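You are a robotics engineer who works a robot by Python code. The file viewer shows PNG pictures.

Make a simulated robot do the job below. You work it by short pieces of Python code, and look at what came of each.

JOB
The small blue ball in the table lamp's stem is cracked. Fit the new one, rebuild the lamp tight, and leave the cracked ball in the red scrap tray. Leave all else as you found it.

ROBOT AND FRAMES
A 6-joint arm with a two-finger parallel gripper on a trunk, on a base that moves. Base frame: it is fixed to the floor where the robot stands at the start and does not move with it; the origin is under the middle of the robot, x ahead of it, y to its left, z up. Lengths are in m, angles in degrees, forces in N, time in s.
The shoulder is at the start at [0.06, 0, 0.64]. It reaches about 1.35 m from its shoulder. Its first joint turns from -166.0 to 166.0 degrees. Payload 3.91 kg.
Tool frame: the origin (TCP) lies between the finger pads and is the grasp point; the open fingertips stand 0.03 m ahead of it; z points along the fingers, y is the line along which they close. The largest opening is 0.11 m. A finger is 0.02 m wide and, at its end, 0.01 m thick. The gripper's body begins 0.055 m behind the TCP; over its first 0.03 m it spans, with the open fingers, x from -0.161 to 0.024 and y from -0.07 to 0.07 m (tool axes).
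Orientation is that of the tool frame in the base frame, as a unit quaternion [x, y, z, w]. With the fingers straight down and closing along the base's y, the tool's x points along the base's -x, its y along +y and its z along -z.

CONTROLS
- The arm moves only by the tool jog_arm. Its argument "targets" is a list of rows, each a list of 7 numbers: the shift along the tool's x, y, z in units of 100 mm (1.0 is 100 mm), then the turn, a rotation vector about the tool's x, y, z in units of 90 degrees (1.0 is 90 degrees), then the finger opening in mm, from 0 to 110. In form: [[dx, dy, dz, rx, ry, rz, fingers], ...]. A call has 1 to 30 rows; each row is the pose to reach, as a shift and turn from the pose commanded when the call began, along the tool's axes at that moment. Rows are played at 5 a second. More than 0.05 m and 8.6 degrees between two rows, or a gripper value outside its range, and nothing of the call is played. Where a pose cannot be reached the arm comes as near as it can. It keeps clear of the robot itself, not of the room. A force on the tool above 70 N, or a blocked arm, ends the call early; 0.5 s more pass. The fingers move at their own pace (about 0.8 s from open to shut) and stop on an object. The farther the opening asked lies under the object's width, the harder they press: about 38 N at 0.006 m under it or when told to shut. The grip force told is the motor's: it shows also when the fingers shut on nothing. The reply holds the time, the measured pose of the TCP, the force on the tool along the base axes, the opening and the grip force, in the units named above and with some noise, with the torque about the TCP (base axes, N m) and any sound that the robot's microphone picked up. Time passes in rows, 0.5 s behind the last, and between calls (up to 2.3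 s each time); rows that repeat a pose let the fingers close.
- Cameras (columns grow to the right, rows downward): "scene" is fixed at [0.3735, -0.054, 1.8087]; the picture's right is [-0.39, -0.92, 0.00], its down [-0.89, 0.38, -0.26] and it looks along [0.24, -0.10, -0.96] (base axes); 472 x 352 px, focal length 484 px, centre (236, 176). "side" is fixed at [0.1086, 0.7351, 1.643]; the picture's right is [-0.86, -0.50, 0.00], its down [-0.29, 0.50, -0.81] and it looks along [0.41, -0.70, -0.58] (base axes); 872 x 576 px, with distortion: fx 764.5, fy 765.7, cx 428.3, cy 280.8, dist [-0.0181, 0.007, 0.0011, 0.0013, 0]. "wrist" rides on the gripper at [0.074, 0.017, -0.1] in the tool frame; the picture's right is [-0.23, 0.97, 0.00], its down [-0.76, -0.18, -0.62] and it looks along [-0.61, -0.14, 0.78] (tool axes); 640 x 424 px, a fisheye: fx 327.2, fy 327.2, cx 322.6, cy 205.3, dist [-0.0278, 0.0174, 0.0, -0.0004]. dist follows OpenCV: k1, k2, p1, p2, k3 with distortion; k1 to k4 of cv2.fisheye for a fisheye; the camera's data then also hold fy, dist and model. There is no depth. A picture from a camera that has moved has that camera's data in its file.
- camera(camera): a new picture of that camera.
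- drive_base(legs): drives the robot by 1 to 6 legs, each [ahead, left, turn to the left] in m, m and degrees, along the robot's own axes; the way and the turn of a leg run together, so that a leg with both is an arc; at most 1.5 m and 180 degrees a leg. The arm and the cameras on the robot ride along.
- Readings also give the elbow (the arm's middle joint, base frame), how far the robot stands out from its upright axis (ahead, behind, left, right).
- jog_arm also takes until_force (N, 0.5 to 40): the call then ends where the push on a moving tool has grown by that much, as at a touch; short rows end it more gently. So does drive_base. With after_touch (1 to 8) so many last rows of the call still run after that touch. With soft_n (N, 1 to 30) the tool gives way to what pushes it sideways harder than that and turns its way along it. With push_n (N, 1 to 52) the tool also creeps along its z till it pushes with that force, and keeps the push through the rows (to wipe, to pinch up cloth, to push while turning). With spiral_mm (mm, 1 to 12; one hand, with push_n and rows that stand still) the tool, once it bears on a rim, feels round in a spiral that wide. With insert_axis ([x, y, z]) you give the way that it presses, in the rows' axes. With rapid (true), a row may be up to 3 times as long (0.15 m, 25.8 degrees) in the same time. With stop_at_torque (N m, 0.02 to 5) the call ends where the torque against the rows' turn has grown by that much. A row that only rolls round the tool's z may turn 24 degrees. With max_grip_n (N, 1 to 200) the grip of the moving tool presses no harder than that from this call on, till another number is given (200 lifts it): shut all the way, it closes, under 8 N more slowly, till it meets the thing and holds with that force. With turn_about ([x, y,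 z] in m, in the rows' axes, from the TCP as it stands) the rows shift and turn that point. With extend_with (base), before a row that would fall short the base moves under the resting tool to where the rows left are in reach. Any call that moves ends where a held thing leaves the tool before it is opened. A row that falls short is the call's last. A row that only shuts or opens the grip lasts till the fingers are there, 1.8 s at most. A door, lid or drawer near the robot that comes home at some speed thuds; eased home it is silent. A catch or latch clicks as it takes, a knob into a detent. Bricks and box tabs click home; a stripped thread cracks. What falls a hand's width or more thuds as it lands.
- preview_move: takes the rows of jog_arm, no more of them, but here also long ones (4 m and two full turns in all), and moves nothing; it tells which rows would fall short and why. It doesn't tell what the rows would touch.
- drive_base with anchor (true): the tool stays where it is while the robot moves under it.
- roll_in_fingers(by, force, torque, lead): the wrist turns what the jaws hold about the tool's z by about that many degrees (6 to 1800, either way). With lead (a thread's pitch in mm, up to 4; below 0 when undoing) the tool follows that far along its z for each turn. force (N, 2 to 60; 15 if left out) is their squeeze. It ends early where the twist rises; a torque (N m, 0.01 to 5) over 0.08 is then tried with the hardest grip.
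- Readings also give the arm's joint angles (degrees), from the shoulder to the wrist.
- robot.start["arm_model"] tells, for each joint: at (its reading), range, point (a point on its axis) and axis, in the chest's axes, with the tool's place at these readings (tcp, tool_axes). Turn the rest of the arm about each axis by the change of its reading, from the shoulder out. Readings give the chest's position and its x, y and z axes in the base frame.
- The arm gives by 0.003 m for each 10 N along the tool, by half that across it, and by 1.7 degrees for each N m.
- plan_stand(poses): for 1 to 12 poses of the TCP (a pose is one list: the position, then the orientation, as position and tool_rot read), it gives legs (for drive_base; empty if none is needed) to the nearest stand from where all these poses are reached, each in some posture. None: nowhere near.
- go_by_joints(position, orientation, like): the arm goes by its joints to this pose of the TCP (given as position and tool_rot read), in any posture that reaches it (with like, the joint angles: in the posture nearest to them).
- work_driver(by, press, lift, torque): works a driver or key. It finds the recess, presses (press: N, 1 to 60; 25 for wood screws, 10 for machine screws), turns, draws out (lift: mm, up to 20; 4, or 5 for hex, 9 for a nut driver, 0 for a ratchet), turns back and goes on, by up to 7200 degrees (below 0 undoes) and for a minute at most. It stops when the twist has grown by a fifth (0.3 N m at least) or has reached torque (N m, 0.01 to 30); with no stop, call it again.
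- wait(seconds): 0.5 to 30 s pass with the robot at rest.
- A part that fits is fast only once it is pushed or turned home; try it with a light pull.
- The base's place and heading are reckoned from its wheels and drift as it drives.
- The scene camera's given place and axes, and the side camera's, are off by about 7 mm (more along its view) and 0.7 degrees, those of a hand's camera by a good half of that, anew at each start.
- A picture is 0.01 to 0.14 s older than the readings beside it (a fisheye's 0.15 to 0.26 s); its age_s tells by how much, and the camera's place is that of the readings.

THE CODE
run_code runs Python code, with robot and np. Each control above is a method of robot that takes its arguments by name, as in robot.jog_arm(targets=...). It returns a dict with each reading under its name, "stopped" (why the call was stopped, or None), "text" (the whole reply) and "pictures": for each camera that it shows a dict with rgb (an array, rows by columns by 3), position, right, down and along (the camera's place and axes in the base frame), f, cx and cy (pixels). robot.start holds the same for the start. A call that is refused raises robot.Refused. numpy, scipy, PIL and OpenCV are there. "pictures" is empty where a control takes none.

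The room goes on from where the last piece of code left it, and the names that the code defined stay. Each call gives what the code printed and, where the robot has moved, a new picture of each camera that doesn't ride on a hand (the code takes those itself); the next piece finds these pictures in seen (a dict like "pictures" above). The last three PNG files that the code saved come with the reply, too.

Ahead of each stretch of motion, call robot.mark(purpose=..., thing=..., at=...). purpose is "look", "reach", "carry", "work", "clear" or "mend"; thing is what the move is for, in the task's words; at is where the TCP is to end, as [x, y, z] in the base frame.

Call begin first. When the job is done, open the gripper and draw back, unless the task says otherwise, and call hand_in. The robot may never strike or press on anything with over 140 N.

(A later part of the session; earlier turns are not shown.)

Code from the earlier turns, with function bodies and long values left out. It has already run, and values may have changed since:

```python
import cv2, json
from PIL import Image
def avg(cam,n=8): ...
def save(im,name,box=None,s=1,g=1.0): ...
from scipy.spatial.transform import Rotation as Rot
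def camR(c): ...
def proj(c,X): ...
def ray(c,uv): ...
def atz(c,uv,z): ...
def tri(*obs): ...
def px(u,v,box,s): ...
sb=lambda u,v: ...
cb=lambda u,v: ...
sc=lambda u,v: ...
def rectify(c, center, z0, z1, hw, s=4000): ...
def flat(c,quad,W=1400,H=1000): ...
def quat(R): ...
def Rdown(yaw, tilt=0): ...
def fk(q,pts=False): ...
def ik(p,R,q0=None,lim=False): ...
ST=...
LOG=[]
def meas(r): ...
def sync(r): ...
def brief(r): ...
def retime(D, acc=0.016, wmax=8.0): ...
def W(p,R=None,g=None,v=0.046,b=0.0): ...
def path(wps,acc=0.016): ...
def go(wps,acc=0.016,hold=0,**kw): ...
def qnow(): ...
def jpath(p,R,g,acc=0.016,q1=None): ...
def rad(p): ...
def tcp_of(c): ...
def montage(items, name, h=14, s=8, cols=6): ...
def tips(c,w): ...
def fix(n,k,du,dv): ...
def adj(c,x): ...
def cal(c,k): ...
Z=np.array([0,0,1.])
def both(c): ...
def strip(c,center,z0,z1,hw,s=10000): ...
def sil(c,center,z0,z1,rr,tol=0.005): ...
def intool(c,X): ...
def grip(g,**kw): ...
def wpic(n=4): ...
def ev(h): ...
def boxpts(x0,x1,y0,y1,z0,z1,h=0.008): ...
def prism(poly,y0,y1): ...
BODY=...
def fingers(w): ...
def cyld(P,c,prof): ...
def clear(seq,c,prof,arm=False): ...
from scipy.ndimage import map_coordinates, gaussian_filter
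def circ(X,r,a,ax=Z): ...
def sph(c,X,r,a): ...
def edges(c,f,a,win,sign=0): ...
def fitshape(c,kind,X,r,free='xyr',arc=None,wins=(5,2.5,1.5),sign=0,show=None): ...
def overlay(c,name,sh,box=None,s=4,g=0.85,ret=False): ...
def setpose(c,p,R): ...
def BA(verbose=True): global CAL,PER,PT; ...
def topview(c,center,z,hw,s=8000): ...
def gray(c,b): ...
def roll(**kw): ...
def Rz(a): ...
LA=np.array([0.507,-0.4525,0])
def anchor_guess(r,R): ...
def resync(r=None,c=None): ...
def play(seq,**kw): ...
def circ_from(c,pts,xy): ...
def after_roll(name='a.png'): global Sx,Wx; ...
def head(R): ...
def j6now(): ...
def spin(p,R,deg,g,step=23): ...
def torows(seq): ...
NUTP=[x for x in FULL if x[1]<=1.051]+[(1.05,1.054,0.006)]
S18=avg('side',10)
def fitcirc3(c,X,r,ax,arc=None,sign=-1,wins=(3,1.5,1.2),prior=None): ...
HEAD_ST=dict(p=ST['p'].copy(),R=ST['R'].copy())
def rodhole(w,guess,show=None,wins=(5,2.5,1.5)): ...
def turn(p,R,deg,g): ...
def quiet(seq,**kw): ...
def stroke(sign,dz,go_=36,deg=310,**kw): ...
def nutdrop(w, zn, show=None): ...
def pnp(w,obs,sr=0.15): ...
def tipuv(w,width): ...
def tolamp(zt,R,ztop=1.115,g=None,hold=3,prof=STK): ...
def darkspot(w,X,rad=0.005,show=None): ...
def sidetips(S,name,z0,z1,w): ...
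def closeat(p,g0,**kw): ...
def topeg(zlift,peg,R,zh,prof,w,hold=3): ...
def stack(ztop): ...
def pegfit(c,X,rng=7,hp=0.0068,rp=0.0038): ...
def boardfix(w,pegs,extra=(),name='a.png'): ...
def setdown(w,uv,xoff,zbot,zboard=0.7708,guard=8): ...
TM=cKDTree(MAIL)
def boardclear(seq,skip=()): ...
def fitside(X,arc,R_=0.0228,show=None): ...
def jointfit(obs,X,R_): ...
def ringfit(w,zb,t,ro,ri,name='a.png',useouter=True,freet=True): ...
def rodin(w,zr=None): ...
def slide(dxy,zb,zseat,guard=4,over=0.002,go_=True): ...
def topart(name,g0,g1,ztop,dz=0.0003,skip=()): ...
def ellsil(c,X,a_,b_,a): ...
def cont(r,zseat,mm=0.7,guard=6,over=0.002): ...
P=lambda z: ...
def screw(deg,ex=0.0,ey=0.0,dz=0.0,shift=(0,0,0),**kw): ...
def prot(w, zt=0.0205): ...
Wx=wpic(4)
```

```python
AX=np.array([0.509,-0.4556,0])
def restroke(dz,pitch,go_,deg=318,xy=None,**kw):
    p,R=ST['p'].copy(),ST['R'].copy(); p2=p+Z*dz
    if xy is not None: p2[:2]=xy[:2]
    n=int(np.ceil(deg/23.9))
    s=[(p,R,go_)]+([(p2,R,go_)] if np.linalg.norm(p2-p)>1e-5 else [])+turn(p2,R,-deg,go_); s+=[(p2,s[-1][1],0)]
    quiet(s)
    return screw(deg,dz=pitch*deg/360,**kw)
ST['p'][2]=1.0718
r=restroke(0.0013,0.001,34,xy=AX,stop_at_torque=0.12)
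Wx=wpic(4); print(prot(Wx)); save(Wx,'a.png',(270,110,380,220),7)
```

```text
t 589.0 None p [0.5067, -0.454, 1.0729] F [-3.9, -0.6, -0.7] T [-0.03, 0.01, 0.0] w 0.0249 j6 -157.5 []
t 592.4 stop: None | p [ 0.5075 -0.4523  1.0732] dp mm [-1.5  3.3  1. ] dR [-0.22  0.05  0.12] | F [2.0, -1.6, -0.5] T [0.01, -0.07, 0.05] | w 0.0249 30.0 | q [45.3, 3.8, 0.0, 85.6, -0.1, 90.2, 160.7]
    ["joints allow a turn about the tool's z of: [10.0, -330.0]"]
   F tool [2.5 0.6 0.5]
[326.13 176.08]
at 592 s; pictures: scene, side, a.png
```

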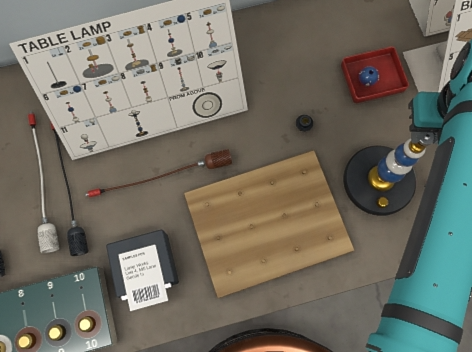

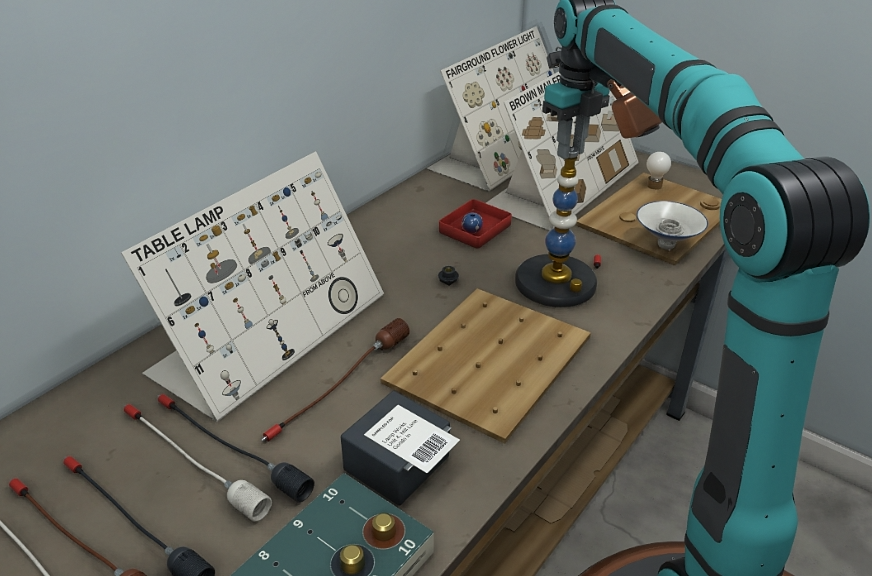

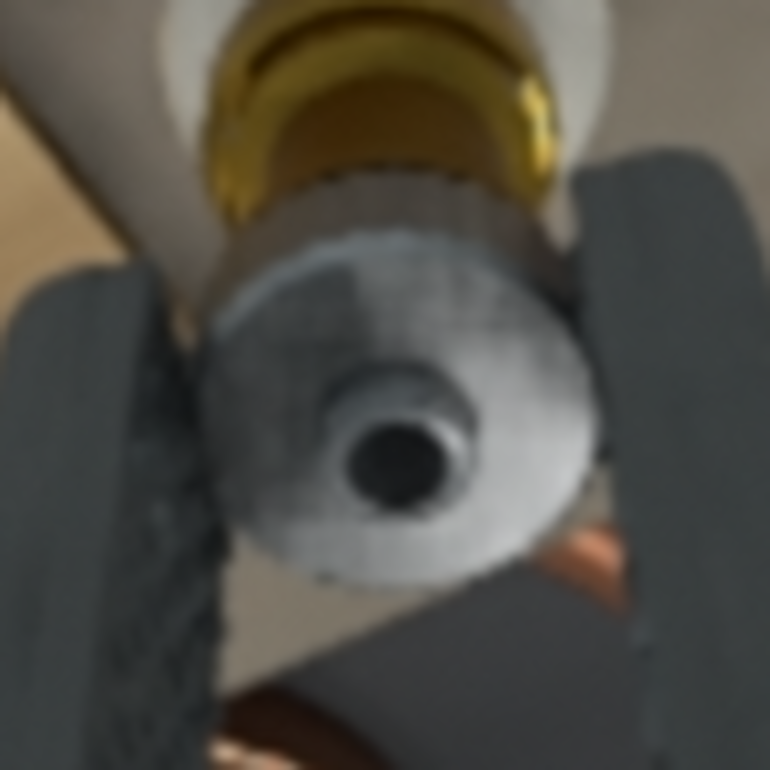

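```python
AX=np.array([0.5088,-0.4557,0])
for k in range(3):
    r=restroke(0,0.001,34,xy=AX,stop_at_torque=0.12)
    Wx=wpic(3); print(prot(Wx))
    if r['stopped'] or np.linalg.norm(r['force'][:2])>5.5: break
save(Wx,'a.png',(270,110,380,220),7)
```

```text
t 597.1 None p [0.5069, -0.4526, 1.0736] F [-0.6, 0.2, 1.0] T [0.03, -0.03, 0.0] w 0.0253 j6 -157.7 []
t 600.5 stop: None | p [ 0.5064 -0.452   1.0716] dp mm [-2.4  3.7  0.3] dR [-0.06  0.25 -0.02] | F [-2.4, -0.1, -0.2] T [-0.05, -0.01, 0.03] | w 0.0253 29.8 | q [45.4, 3.8, 0.0, 85.6, -0.1, 90.4, 160.6]
    ["joints allow a turn about the tool's z of: [10.0, -330.0]"]
   F tool [-2.1  1.1  0.2]
[325.42 174.23]
t 604.9 None p [0.5068, -0.4524, 1.0719] F [-0.9, 2.9, -0.5] T [0.0, -0.04, 0.05] w 0.0248 j6 -157.7 []
t 608.3 stop: None | p [ 0.507  -0.453   1.0717] dp mm [-1.8  2.7  1.2] dR [-0.03 -0.11 -0.02] | F [1.8, -1.9, 2.2] T [-0.01, -0.06, 0.02] | w 0.0247 29.6 | q [45.4, 3.8, 0.0, 85.8, 0.0, 90.2, 160.6]
    ["joints allow a turn about the tool's z of: [10.0, -330.0]"]
   F tool [ 2.5  0.9 -2.2]
[325.69 176.62]
t 612.9 None p [0.5068, -0.4529, 1.0718] F [-1.3, -1.1, 1.0] T [-0.03, -0.01, 0.02] w 0.0253 j6 -157.6 []
t 615.0 stop: stopped in row 9: the torque grew by the amount asked; the commanded pose is now the measured one | p [ 0.5068 -0.4531  1.0712] dp mm [-2.   2.6  1.2] dR [0.05 0.1  0.11] | F [-0.7, 0.9, 0.9] T [-0.01, 0.05, 0.09] | w 0.0254 29.5 | q [45.5, 3.9, 0.0, 85.7, 0.1, 90.4, 8.0]
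    ["joints allow a turn about the tool's z of: [170.0, -170.0]", 'stopped in row 9: the torque grew by the amount asked; the commanded pose is now the measured one']
   F tool [ 1.1 -0.  -0.9]
[326.25 177.12]
at 615 s; pictures: scene, side, a.png
```

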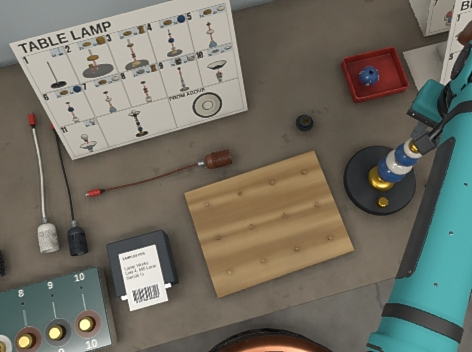

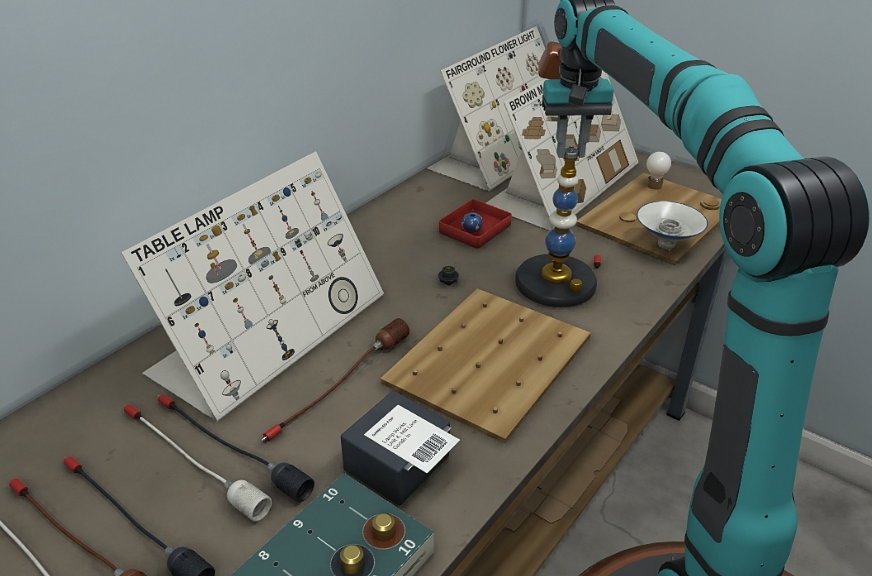

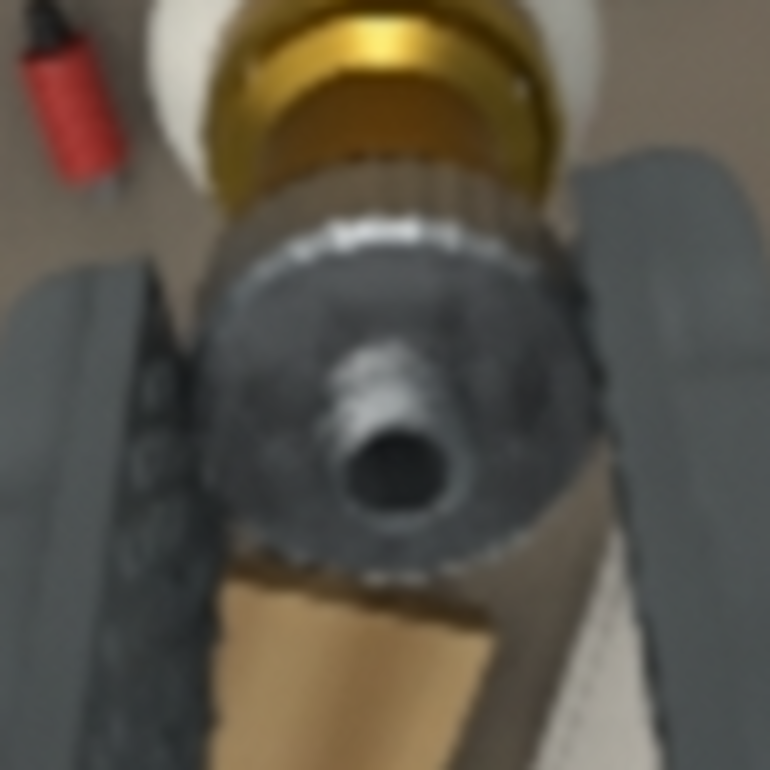

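```python
def tighten(deg,step,tq,pitch=0.001,**kw):
    n=int(np.ceil(deg/step)); rows=[[0,0,pitch*step*(i+1)/360/0.1,0,0,step*(i+1)/90,0] for i in range(n)]; q0=ST['last']['joint angles'][6]
    r=robot.jog_arm(targets=[[float(x) for x in a] for a in rows],stop_at_torque=tq,**kw); did=r['joint angles'][6]-q0
    ST['R']=ST['R']@Rz(did if r['stopped'] else n*step); ST['p']=ST['p']-Z*pitch*did/360; ST['last']=r; LOG.append({k:v for k,v in r.items() if k!='pictures'}); brief(r); print('turned',did); return r
Sa=avg('side',8); Wa=wpic(4)
r=tighten(120,4,0.24,max_grip_n=200)
Wx=wpic(4); Sx=avg('side',8)
save(np.hstack([Wa['rgb'][110:220,270:380],Wx['rgb'][110:220,270:380]]),'a.png',None,6)
save(np.hstack([S18['rgb'][135:310,505:610],Sa['rgb'][135:310,505:610],Sx['rgb'][135:310,505:610]]),'b.png',None,4.5)
```

```text
t 619.4 stop: stopped in row 13: the torque grew by the amount asked; the commanded pose is now the measured one | p [ 0.507  -0.453   1.0713] dp mm [-1.8  2.7  1.4] dR [0.02 0.32 0.15] | F [-2.4, -0.1, 1.1] T [-0.05, 0.03, -0.17] | w 0.0253 37.9 | q [45.4, 3.9, 0.0, 85.7, -0.1, 90.4, 49.9]
    ["joints allow a turn about the tool's z of: [120.0, -220.0]", 'stopped in row 13: the torque grew by the amount asked; the commanded pose is now the measured one']
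turned 41.9
at 619 s; pictures: scene, side, a.png, b.png
```

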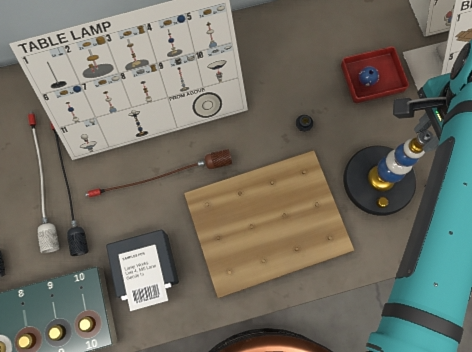

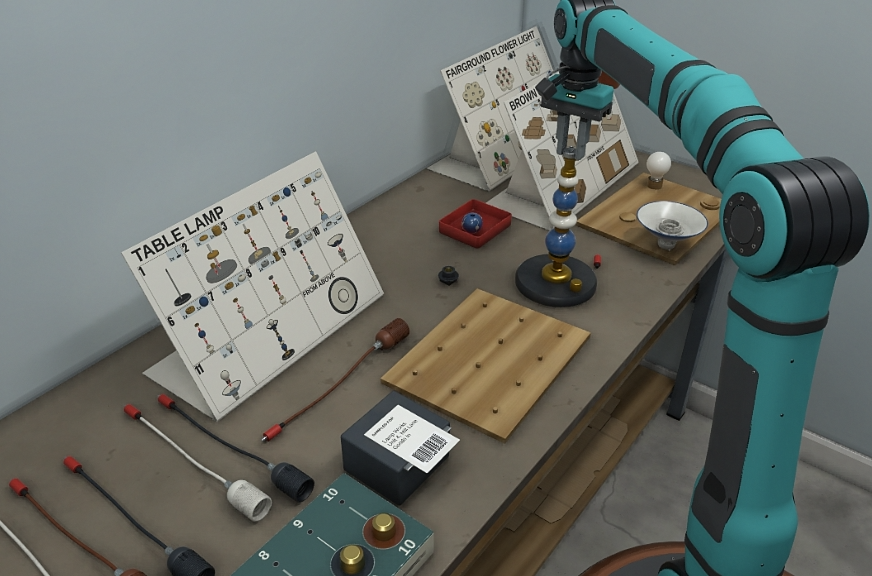

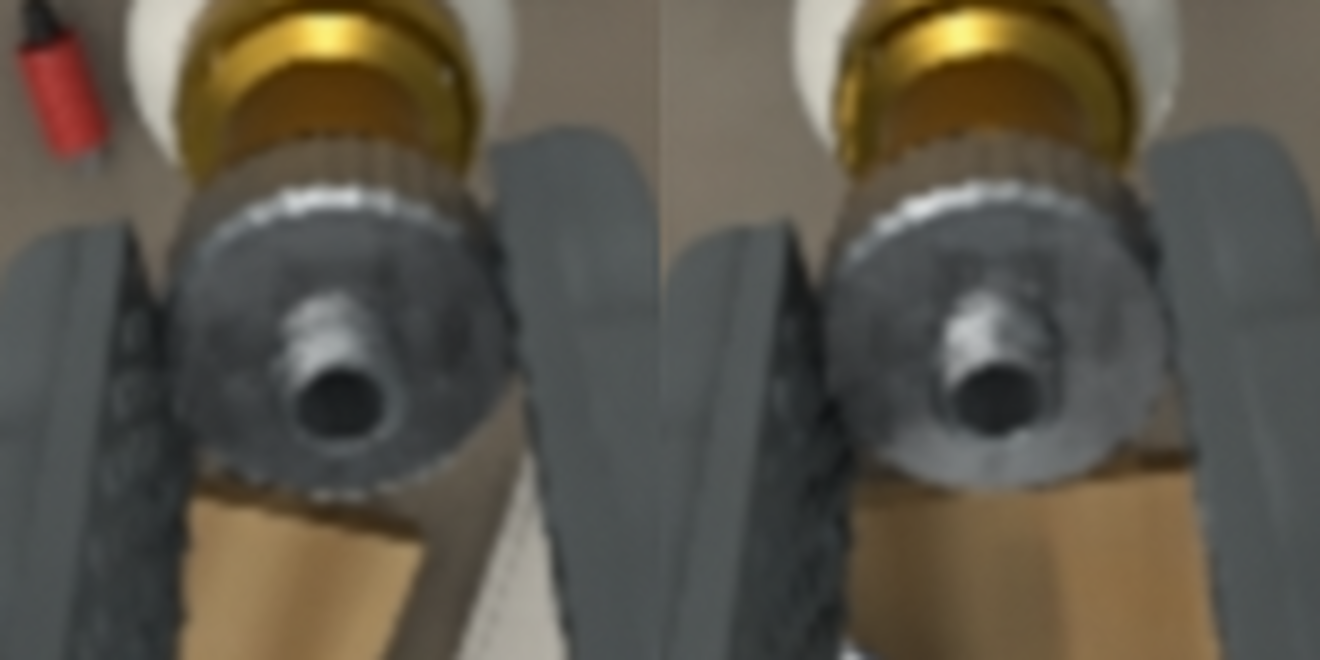

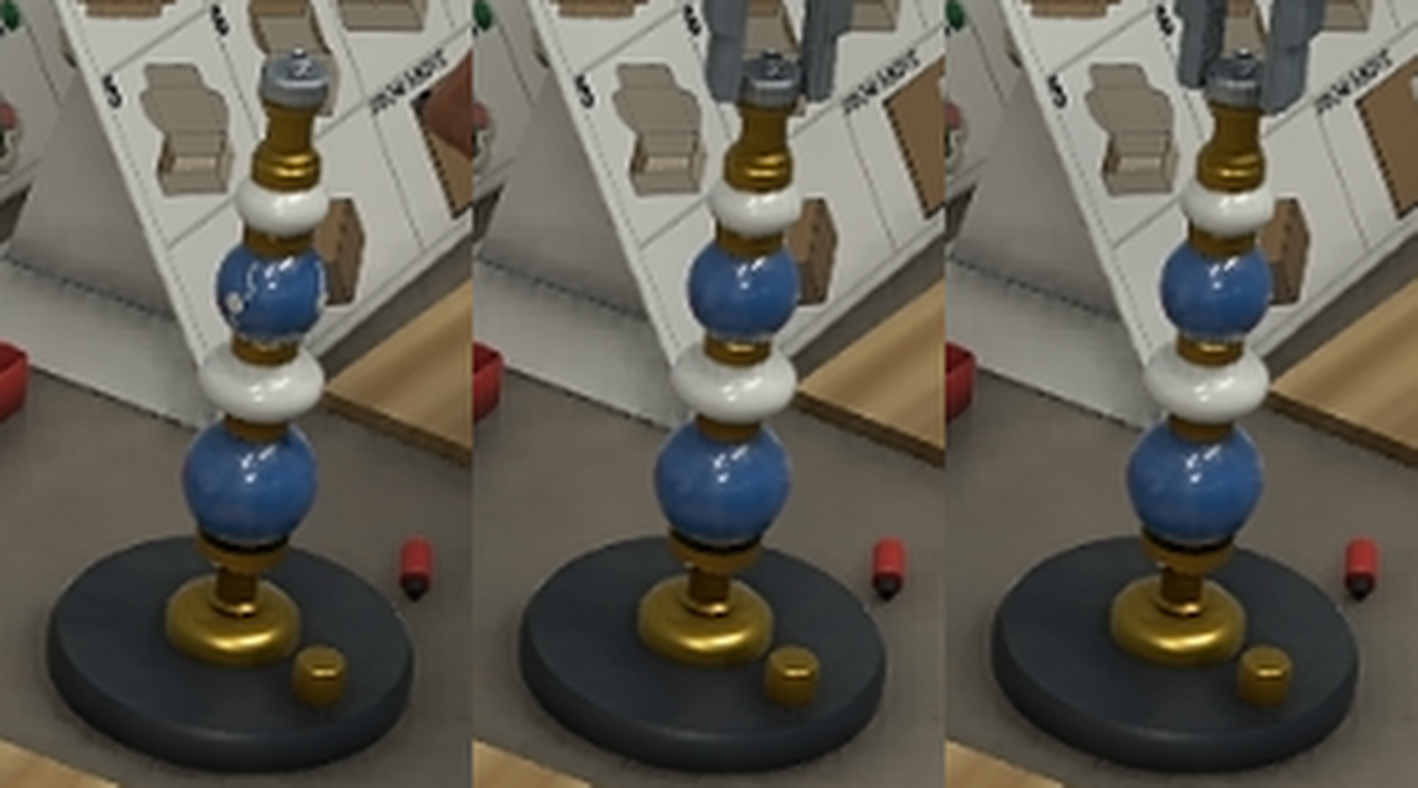

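```python
r=tighten(30,1.5,0.5)
```

```text
t 625.1 stop: None | p [ 0.5071 -0.4529  1.0714] dp mm [-1.7  2.8  1.6] dR [-0.06  0.36  1.04] | F [-2.7, 1.3, -0.6] T [0.01, -0.02, 0.19] | w 0.0248 37.1 | q [45.4, 3.9, 0.0, 85.6, -0.2, 90.5, 79.1]
    ["joints allow a turn about the tool's z of: [90.0, -250.0]"]
turned 29.199999999999996
at 625 s; pictures: scene, side
```

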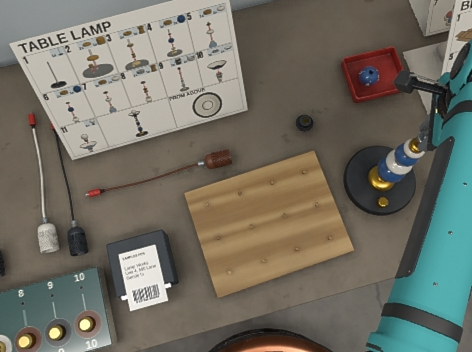

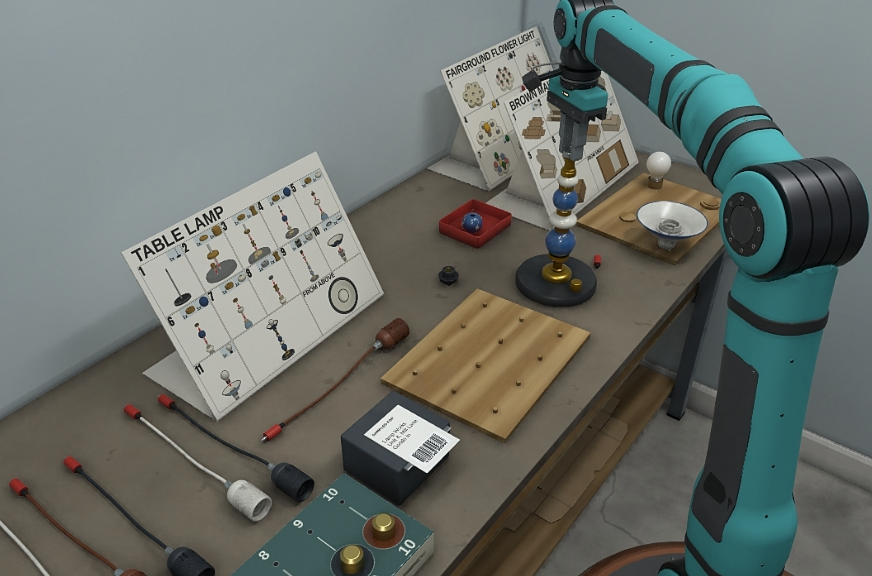

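```python
Wy=wpic(16)
def nuttop(w,zt=0.0213,n=400):
    c=cal(w,'W'); p,R=tcp_of(w); g=np.linspace(-0.015,0.015,n); Y,X=np.meshgrid(g,-g)
    uv=proj(c,p+np.c_[X.ravel(),Y.ravel(),np.full(X.size,zt)]@R.T).reshape(n,n,2).astype(np.float32)
    a=cv2.remap(np.asarray(w['rgb'],np.float32),uv[...,0],uv[...,1],cv2.INTER_CUBIC).mean(2); return np.clip(128+8*(a-gaussian_filter(a,22)),0,255)
A=np.hstack([nuttop(w) for w in(Wa,Wx,Wy)]); Image.fromarray(A.astype(np.uint8)).save('a.png')
save(np.hstack([w['rgb'][120:205,285:370] for w in(Wa,Wx,Wy)]),'b.png',None,5.5,0.7)
for l in LOG:
    if 'rolled' in l['text'] or 'twist' in l['text'] or 'torque grew' in l['text']:
        print(l['t'],l['position'],l['wrist_torque'],l['gripper_width'],l['joint angles'][6],[x for x in l['text'].split('\n') if 'roll' in x or 'twist' in x or 'stopped' in x or 'sound' in x])
```

```text
91.3 [0.5073, -0.453, 1.1601] [-0.01, -0.02, -0.01] 0.0671 -149.8 ['fingers rolled: -870.0']
120.7 [0.5075, -0.4542, 1.1683] [0.0, 0.04, 0.01] 0.0532 -149.9 ['fingers rolled: -360.0', 'stopped: it has come off its thread and is still held']
203.8 [0.5066, -0.4526, 1.1382] [-0.01, 0.01, 0.0] 0.0569 -144.2 ['fingers rolled: -890.0']
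255.5 [0.5069, -0.4522, 1.143] [0.04, 0.02, -0.01] 0.0366 -143.8 ['fingers rolled: -780.0', 'stopped: it has come off its thread and is still held']
615.0 [0.5068, -0.4531, 1.0712] [-0.01, 0.05, 0.09] 0.0254 8.0 ['stopped in row 9: the torque grew by the amount asked; the commanded pose is now the measured one']
619.4 [0.507, -0.453, 1.0713] [-0.05, 0.03, -0.17] 0.0253 49.9 ['stopped in row 13: the torque grew by the amount asked; the commanded pose is now the measured one']
at 625 s; pictures: a.png, b.png
```

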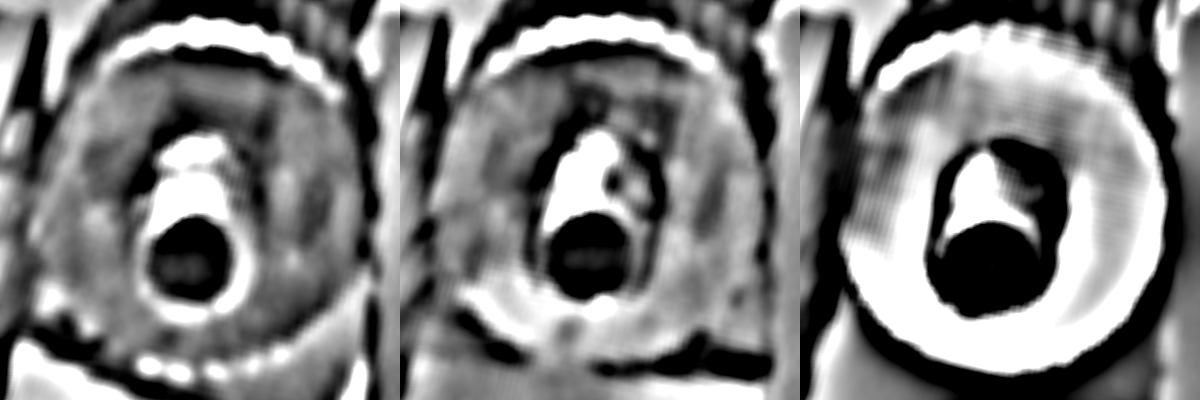

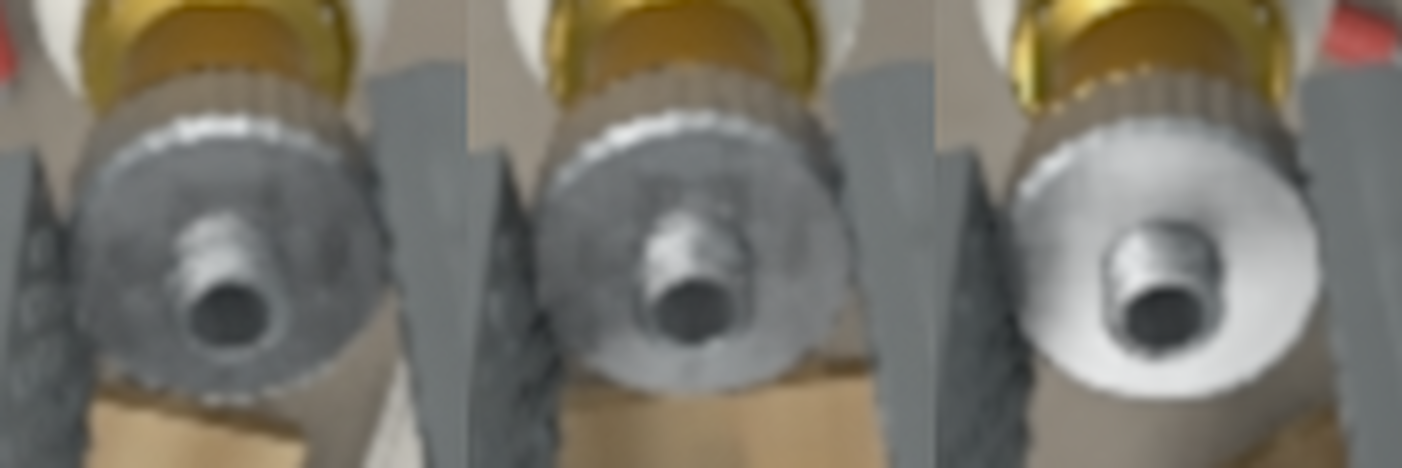

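```python
for l in LOG:
    if 262<l['t']<400: print(l['t'],l['position'],l['force'],l['wrist_torque'],l['gripper_width'],l['gripper_force'],l['joint angles'][6],l['stopped'])
```

```text
264.2 [0.3542, -0.6792, 0.8556] [0.3, -0.4, -1.4] [0.0, 0.0, 0.0] 0.0366 23.2 -71.6 stopped in row 9: the force on the tool changed by as much as was asked; the commanded pose now lies on the row's line, as far along as the tool got
265.1 [0.3544, -0.6792, 0.8556] [-0.1, 0.0, -0.1] [0.0, 0.0, 0.01] 0.0503 0.1 -71.5 None
270.6 [0.5072, -0.4536, 1.0985] [0.3, -0.4, -0.2] [-0.01, -0.02, -0.03] 0.0436 0.1 84.9 None
275.9 [0.5062, -0.4523, 1.0655] [-0.6, 0.1, -0.4] [-0.02, 0.01, 0.02] 0.0376 0.0 155.0 None
276.5 [0.5059, -0.4527, 1.0655] [-0.5, -3.9, -0.3] [-0.06, -0.05, 0.02] 0.0252 38.2 154.9 None
277.2 [0.506, -0.4527, 1.0655] [-2.0, -2.0, 0.3] [-0.01, 0.04, -0.22] 0.0252 38.1 152.7 None
277.8 [0.5062, -0.4528, 1.0656] [-2.4, -1.0, -0.3] [-0.03, 0.04, -0.25] 0.0252 38.1 147.5 None
281.1 [0.5074, -0.4538, 1.0666] [-1.8, -0.8, 2.8] [0.01, 0.03, -0.04] 0.0253 19.1 -155.1 None
289.2 [0.5078, -0.4523, 1.0693] [2.1, -2.8, 4.2] [-0.07, -0.11, -0.04] 0.0252 18.3 -155.0 None
297.7 [0.508, -0.4528, 1.0692] [1.3, -3.9, 0.9] [-0.01, -0.15, -0.02] 0.0252 18.6 -155.0 None
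305.4 [0.5074, -0.4524, 1.0715] [-1.7, 1.7, 3.3] [0.05, 0.0, -0.01] 0.0254 18.1 -155.4 None
310.4 [0.5084, -0.4528, 1.0707] [-0.4, 0.4, -0.7] [-0.02, -0.03, 0.03] 0.0365 0.1 155.2 None
314.3 [0.5073, -0.4532, 1.0716] [-0.7, -0.3, 1.9] [-0.02, -0.03, 0.02] 0.0251 19.2 -155.1 None
322.1 [0.5073, -0.4531, 1.0714] [-1.9, -2.5, 1.8] [-0.02, 0.05, -0.02] 0.0255 18.2 -155.1 None
329.5 [0.5072, -0.4524, 1.0734] [-1.4, -1.6, 0.5] [-0.06, 0.08, -0.01] 0.0255 18.5 -155.3 None
337.2 [0.5074, -0.4542, 1.0737] [1.4, -3.0, 2.1] [-0.02, 0.0, 0.05] 0.0251 17.2 -155.3 None
344.6 [0.5065, -0.4534, 1.076] [1.5, -6.3, 1.6] [-0.15, -0.03, 0.05] 0.0256 18.4 -155.1 None
353.1 [0.5065, -0.4528, 1.0754] [0.0, -0.7, 1.3] [0.0, -0.03, 0.01] 0.0253 18.3 -155.1 None
360.8 [0.5074, -0.4534, 1.077] [-1.3, 0.7, 0.4] [0.01, 0.07, 0.0] 0.0253 18.0 -155.2 None
368.4 [0.5063, -0.4525, 1.0793] [1.4, -0.3, 1.1] [0.0, -0.08, 0.0] 0.0254 18.5 -155.2 None
376.1 [0.5076, -0.4523, 1.0798] [1.5, -2.3, -0.8] [-0.08, -0.03, 0.03] 0.0251 18.4 -154.9 None
383.5 [0.5074, -0.452, 1.0806] [0.8, -2.6, -0.4] [-0.07, 0.0, -0.01] 0.0253 18.1 -154.8 None
385.7 [0.5069, -0.4529, 1.074] [0.8, -1.8, -0.1] [-0.04, -0.02, 0.0] 0.0257 17.3 -155.1 None
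387.2 [0.5074, -0.4531, 1.0951] [-0.1, 0.0, -0.6] [0.0, -0.01, 0.01] 0.0257 17.3 -155.2 None
390.9 [0.4392, -0.2123, 0.8508] [-0.7, 0.5, 0.2] [0.03, 0.0, 0.02] 0.0257 17.7 -99.5 None
392.2 [0.439, -0.2174, 0.8151] [0.5, -0.5, -0.3] [-0.03, -0.02, -0.01] 0.0257 17.9 -100.1 None
393.5 [0.4391, -0.2182, 0.8083] [0.7, 0.1, -0.2] [0.0, 0.02, -0.03] 0.0257 17.5 -100.1 stopped in row 4: the force on the tool changed by as much as was asked; the commanded pose now lies on the row's line, as far along as the tool got
394.6 [0.4396, -0.2184, 0.8094] [1.5, 2.6, 3.7] [0.09, -0.05, 0.0] 0.0257 17.2 -100.3 None
395.9 [0.4384, -0.2177, 0.8049] [-0.4, -0.4, -1.4] [0.01, 0.0, 0.03] 0.0257 17.1 -100.0 None
397.0 [0.4389, -0.218, 0.8037] [0.3, 0.1, -0.9] [0.02, 0.0, 0.01] 0.0257 17.3 -100.1 None
397.6 [0.4387, -0.2181, 0.8036] [0.1, 0.1, 0.0] [-0.01, -0.02, -0.02] 0.0425 0.1 -99.6 None
at 625 s; pictures: none, as the robot has not moved
```

```python
def steps(n,deg,tmax,pitch=0.001):
    for k in range(n):
        p=ST['p']-Z*pitch*deg/360; R=ST['R']
        r=quiet([(p,R@Rz(deg/2),0),(p,R@Rz(deg),0)])
        if r['wrist_torque'][2]>tmax or r['stopped'] or 'crack' in r['text']: break
    return r
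r=steps(4,4,0.33)
```

```text
t 626.0 None p [0.507, -0.453, 1.0713] F [-1.6, 1.4, 0.0] T [-0.01, 0.03, 0.3] w 0.0248 j6 82.7 []
t 626.7 None p [0.5069, -0.4531, 1.0713] F [-3.4, -1.0, 1.1] T [-0.01, 0.02, 0.33] w 0.0249 j6 86.6 []
t 627.7 None p [0.5073, -0.4527, 1.0712] F [-1.7, 1.8, 0.6] T [0.02, 0.01, 0.27] w 0.025 j6 90.8 []
t 628.6 None p [0.5072, -0.4529, 1.0712] F [-2.1, 0.7, 1.0] T [0.02, -0.01, 0.19] w 0.025 j6 94.8 []
at 629 s; pictures: scene, side
```

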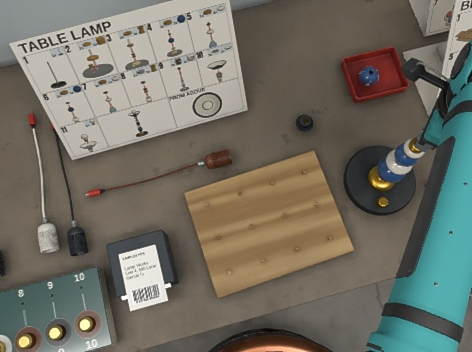

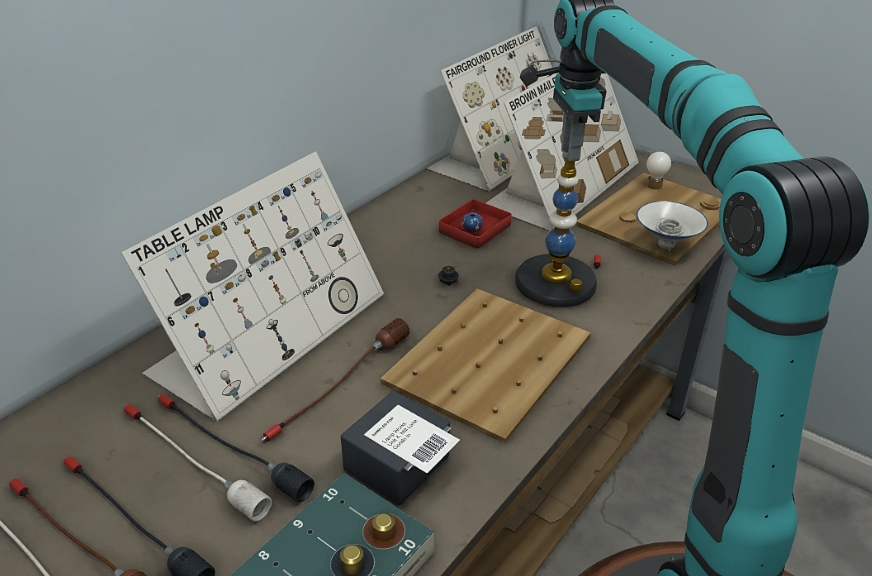

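```python
Wz=wpic(16)
import matplotlib
```

```text
Traceback (most recent call last):
  File "code139", line 2, in <module>
    import matplotlib
ModuleNotFoundError: No module named 'matplotlib'
at 629 s; pictures: none, as the robot has not moved
```

```python
def knurl(w,zt=0.0213):
    c=cal(w,'W'); p,R=tcp_of(w); _,u=darkspot(w,p+R@np.array([-0.0005,0,0.0145])); X=intool(w,atz(c,u,p[2]-0.0148))
    a=np.radians(np.linspace(-50,75,500)); z=np.linspace(zt+0.011,zt-0.003,90); A_,Z_=np.meshgrid(a,z)
    P=np.c_[X[0]+0.013*np.cos(A_.ravel()),X[1]+0.013*np.sin(A_.ravel()),Z_.ravel()]
    uv=proj(c,p+P@R.T).reshape(A_.shape+(2,)).astype(np.float32); g=cv2.remap(np.asarray(w['rgb'],np.float32),uv[...,0],uv[...,1],cv2.INTER_CUBIC).mean(2)
    hp=g-gaussian_filter(g,(0,18)); pr=hp[25:55].mean(0); deg=np.degrees(a); m=(deg>-5)&(deg<55)
    best=max((abs((pr*m*np.exp(-1j*N*a)).sum()),N) for N in range(24,60)); 
    print(np.round(X*1000,2),best,[round(np.degrees(np.angle((pr*m*np.exp(-1j*N*a)).sum()))/N,2) for N in(36,40)])
    return np.clip(128+14*hp,0,255)
A=np.vstack([knurl(w) for w in(Wa,Wx,Wy,Wz)]); Image.fromarray(cv2.resize(A,None,fx=2,fy=2).astype(np.uint8)).save('a.png')
save(np.hstack([w['rgb'][120:205,285:370] for w in(Wy,Wz)]),'b.png',None,8,0.7)
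```

```text
[-0.49  0.15 14.8 ] (np.float64(311.78414342969575), 33) [np.float64(2.91), np.float64(0.99)]
[ 0.02  0.25 14.8 ] (np.float64(308.32577802539555), 31) [np.float64(4.69), np.float64(-3.08)]
[-0.61  0.3  14.8 ] (np.float64(454.11795166154866), 31) [np.float64(-0.69), np.float64(-1.94)]
[-0.58  0.05 14.8 ] (np.float64(308.63583018558444), 31) [np.float64(3.73), np.float64(3.13)]
at 629 s; pictures: a.png, b.png
```

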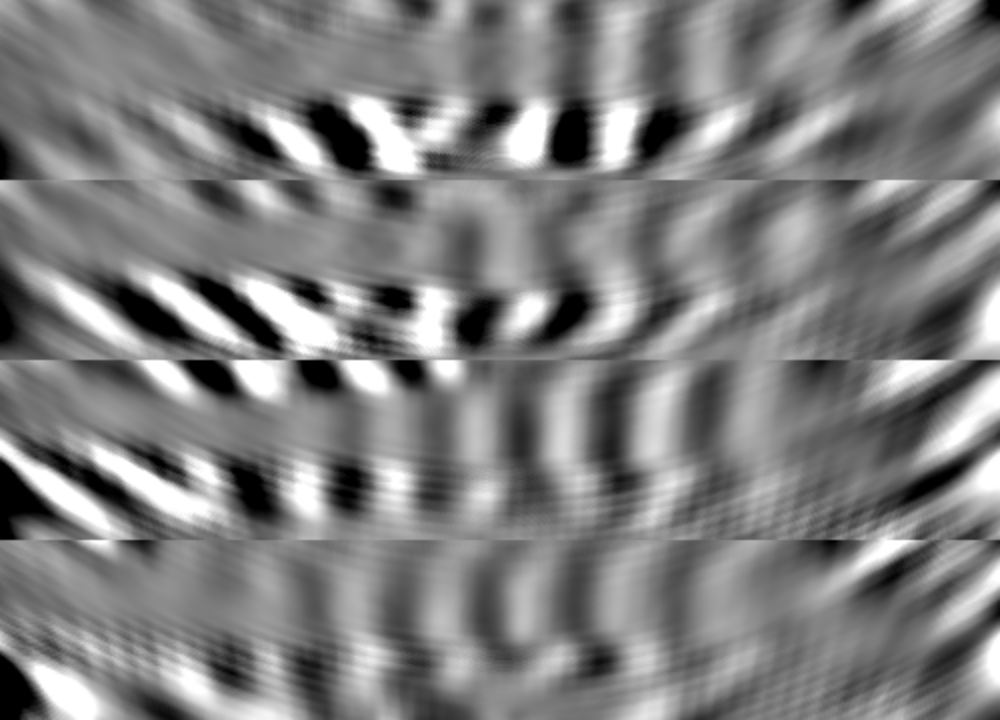

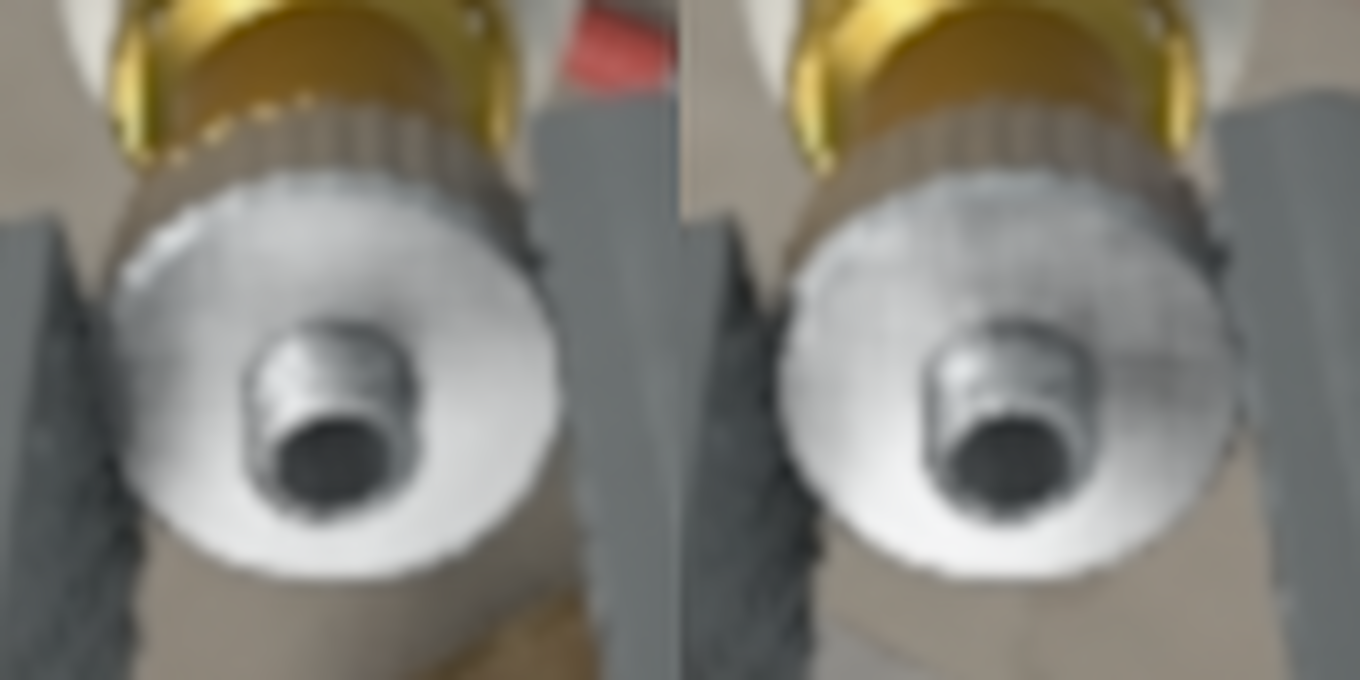

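```python
robot.mark(purpose='clear',thing='nut',at=[float(x) for x in ST['p']+Z*0.05])
r=grip(44)
Ls=[meas(l)[1][:,2] for l in LOG[-6:]]; print(np.round(np.degrees(np.array(Ls)[:,:2]),2))
resync(r)
print(HEAD_ST)
Sx=avg('side',8); Cx=avg('scene',8); save(Sx,'a.png',(620,180,730,270),8)
```

```text
t 629.4 stop: None | p [ 0.5079 -0.4525  1.0704] dp mm [-0.9  3.2  0.7] dR [0.22 0.08 0.65] | F [-0.1, -0.7, -0.6] T [-0.01, 0.01, -0.02] | w 0.044 0.2 | q [45.4, 4.0, 0.0, 85.6, 0.1, 90.5, 95.4]
    ['mean force: [-0.38, -0.24, 0.5]', "joints allow a turn about the tool's z of: [70.0, -260.0]"]
[[-0.36 -0.06]
 [ 0.    0.  ]
 [-0.3   0.12]
 [-0.11 -0.04]
 [-0.22  0.28]
 [-0.08  0.22]]
resync [ 0.5079 -0.4532  1.0708] diff [ 0.1  1.4 -0.8] lean [-0.18  0.23] head -140.8
{'p': array([ 0.3529, -0.6791,  0.8567]), 'R': array([[-0.9962, -0.0872,  0.    ],
       [-0.0872,  0.9962,  0.    ],
       [-0.    ,  0.    , -1.    ]])}
at 629 s; pictures: scene, side, a.png
```

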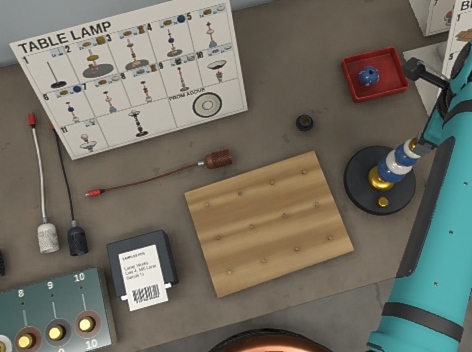

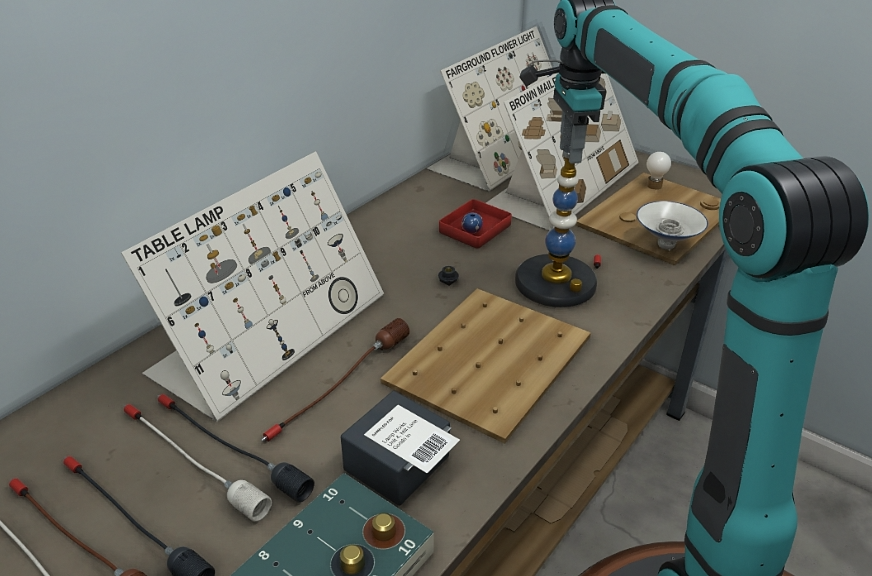

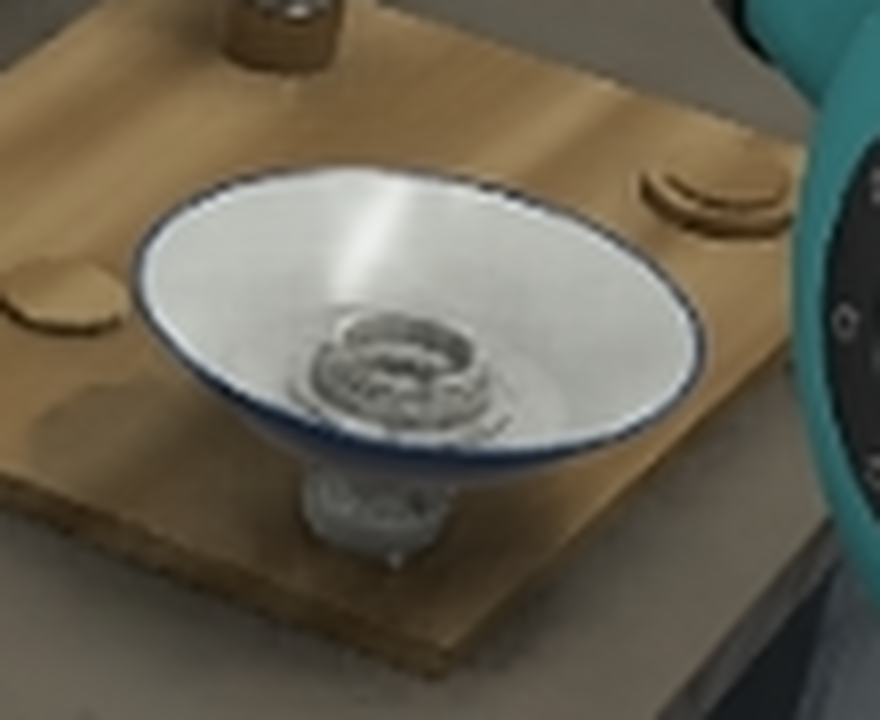

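```python
hd=np.degrees(np.arctan2(-ST['R'][1,0],-ST['R'][0,0]))
ST['R']=Rot.from_rotvec(np.radians([0.12,0.18,0])).as_matrix()@Rdown(hd,0); print(np.degrees(ST['R'][:2,2]))
pH=np.array([0.3540,-0.6792,0.8556]); RH=HEAD_ST['R']; p=ST['p']
wp=[W(p+Z*0.045,Rdown(hd+8,0),g=50,b=0.025),W(np.r_[p[:2]*0.5+pH[:2]*0.5,1.08],Rdown(-70,0),b=0.06),W(pH+Z*0.09,Rdown(-8,0),b=0.04),W(pH+Z*0.018,RH,v=0.03)]
s=path(wp); cl=clear(s,LA,NUTP,True); print(len(s),cl.min(1),cl[1][:8])
print('card',[int(TM.query(a+BODY@b.T)[0].min()*1000) for a,b,g in s])
pv=robot.preview_move(targets=torows(s))['text']; assert 'every row' in pv,pv
```

```text
[-0.18  0.12]
26 [ 79   5 157 166] [ 5 18 28 31 31 30 31 37]
card [253, 263, 268, 269, 268, 265, 262, 260, 259, 259, 259, 250, 239, 228, 217, 206, 196, 187, 181, 178, 176, 173, 166, 153, 141, 138]
at 629 s; pictures: scene, side
```

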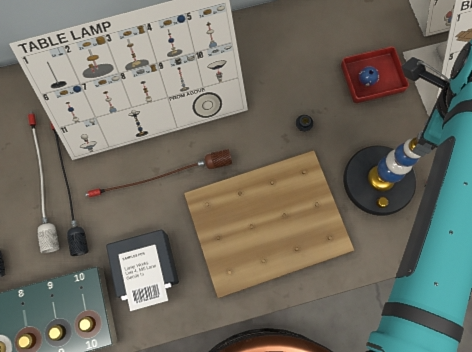

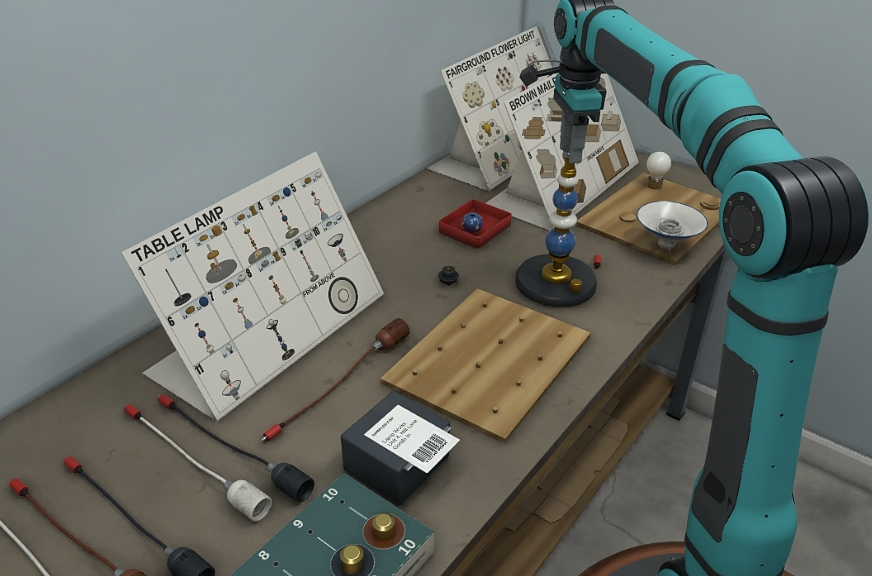

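```python
robot.mark(purpose='reach',thing='lamp head (socket with shade)',at=[0.354,-0.679,0.854])
r=play(s+[s[-1]]*3)
Wp=wpic(8); save(Wp,'w.png')
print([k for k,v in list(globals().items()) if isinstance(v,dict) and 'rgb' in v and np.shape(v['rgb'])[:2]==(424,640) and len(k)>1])
```

```text
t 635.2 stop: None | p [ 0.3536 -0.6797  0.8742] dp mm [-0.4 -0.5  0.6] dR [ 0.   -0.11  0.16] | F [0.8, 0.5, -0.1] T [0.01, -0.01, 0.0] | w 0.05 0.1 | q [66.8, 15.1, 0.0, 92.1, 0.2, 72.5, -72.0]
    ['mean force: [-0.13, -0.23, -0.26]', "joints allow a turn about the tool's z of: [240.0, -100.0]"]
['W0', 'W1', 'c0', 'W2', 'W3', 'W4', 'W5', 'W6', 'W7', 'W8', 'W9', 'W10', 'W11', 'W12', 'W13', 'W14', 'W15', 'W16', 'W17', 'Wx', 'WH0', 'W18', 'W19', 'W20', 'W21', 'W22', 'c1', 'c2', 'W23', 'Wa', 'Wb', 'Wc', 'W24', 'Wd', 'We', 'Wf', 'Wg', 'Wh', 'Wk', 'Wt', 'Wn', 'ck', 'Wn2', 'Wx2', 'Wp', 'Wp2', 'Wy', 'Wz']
at 635 s; pictures: scene, side, w.png
```

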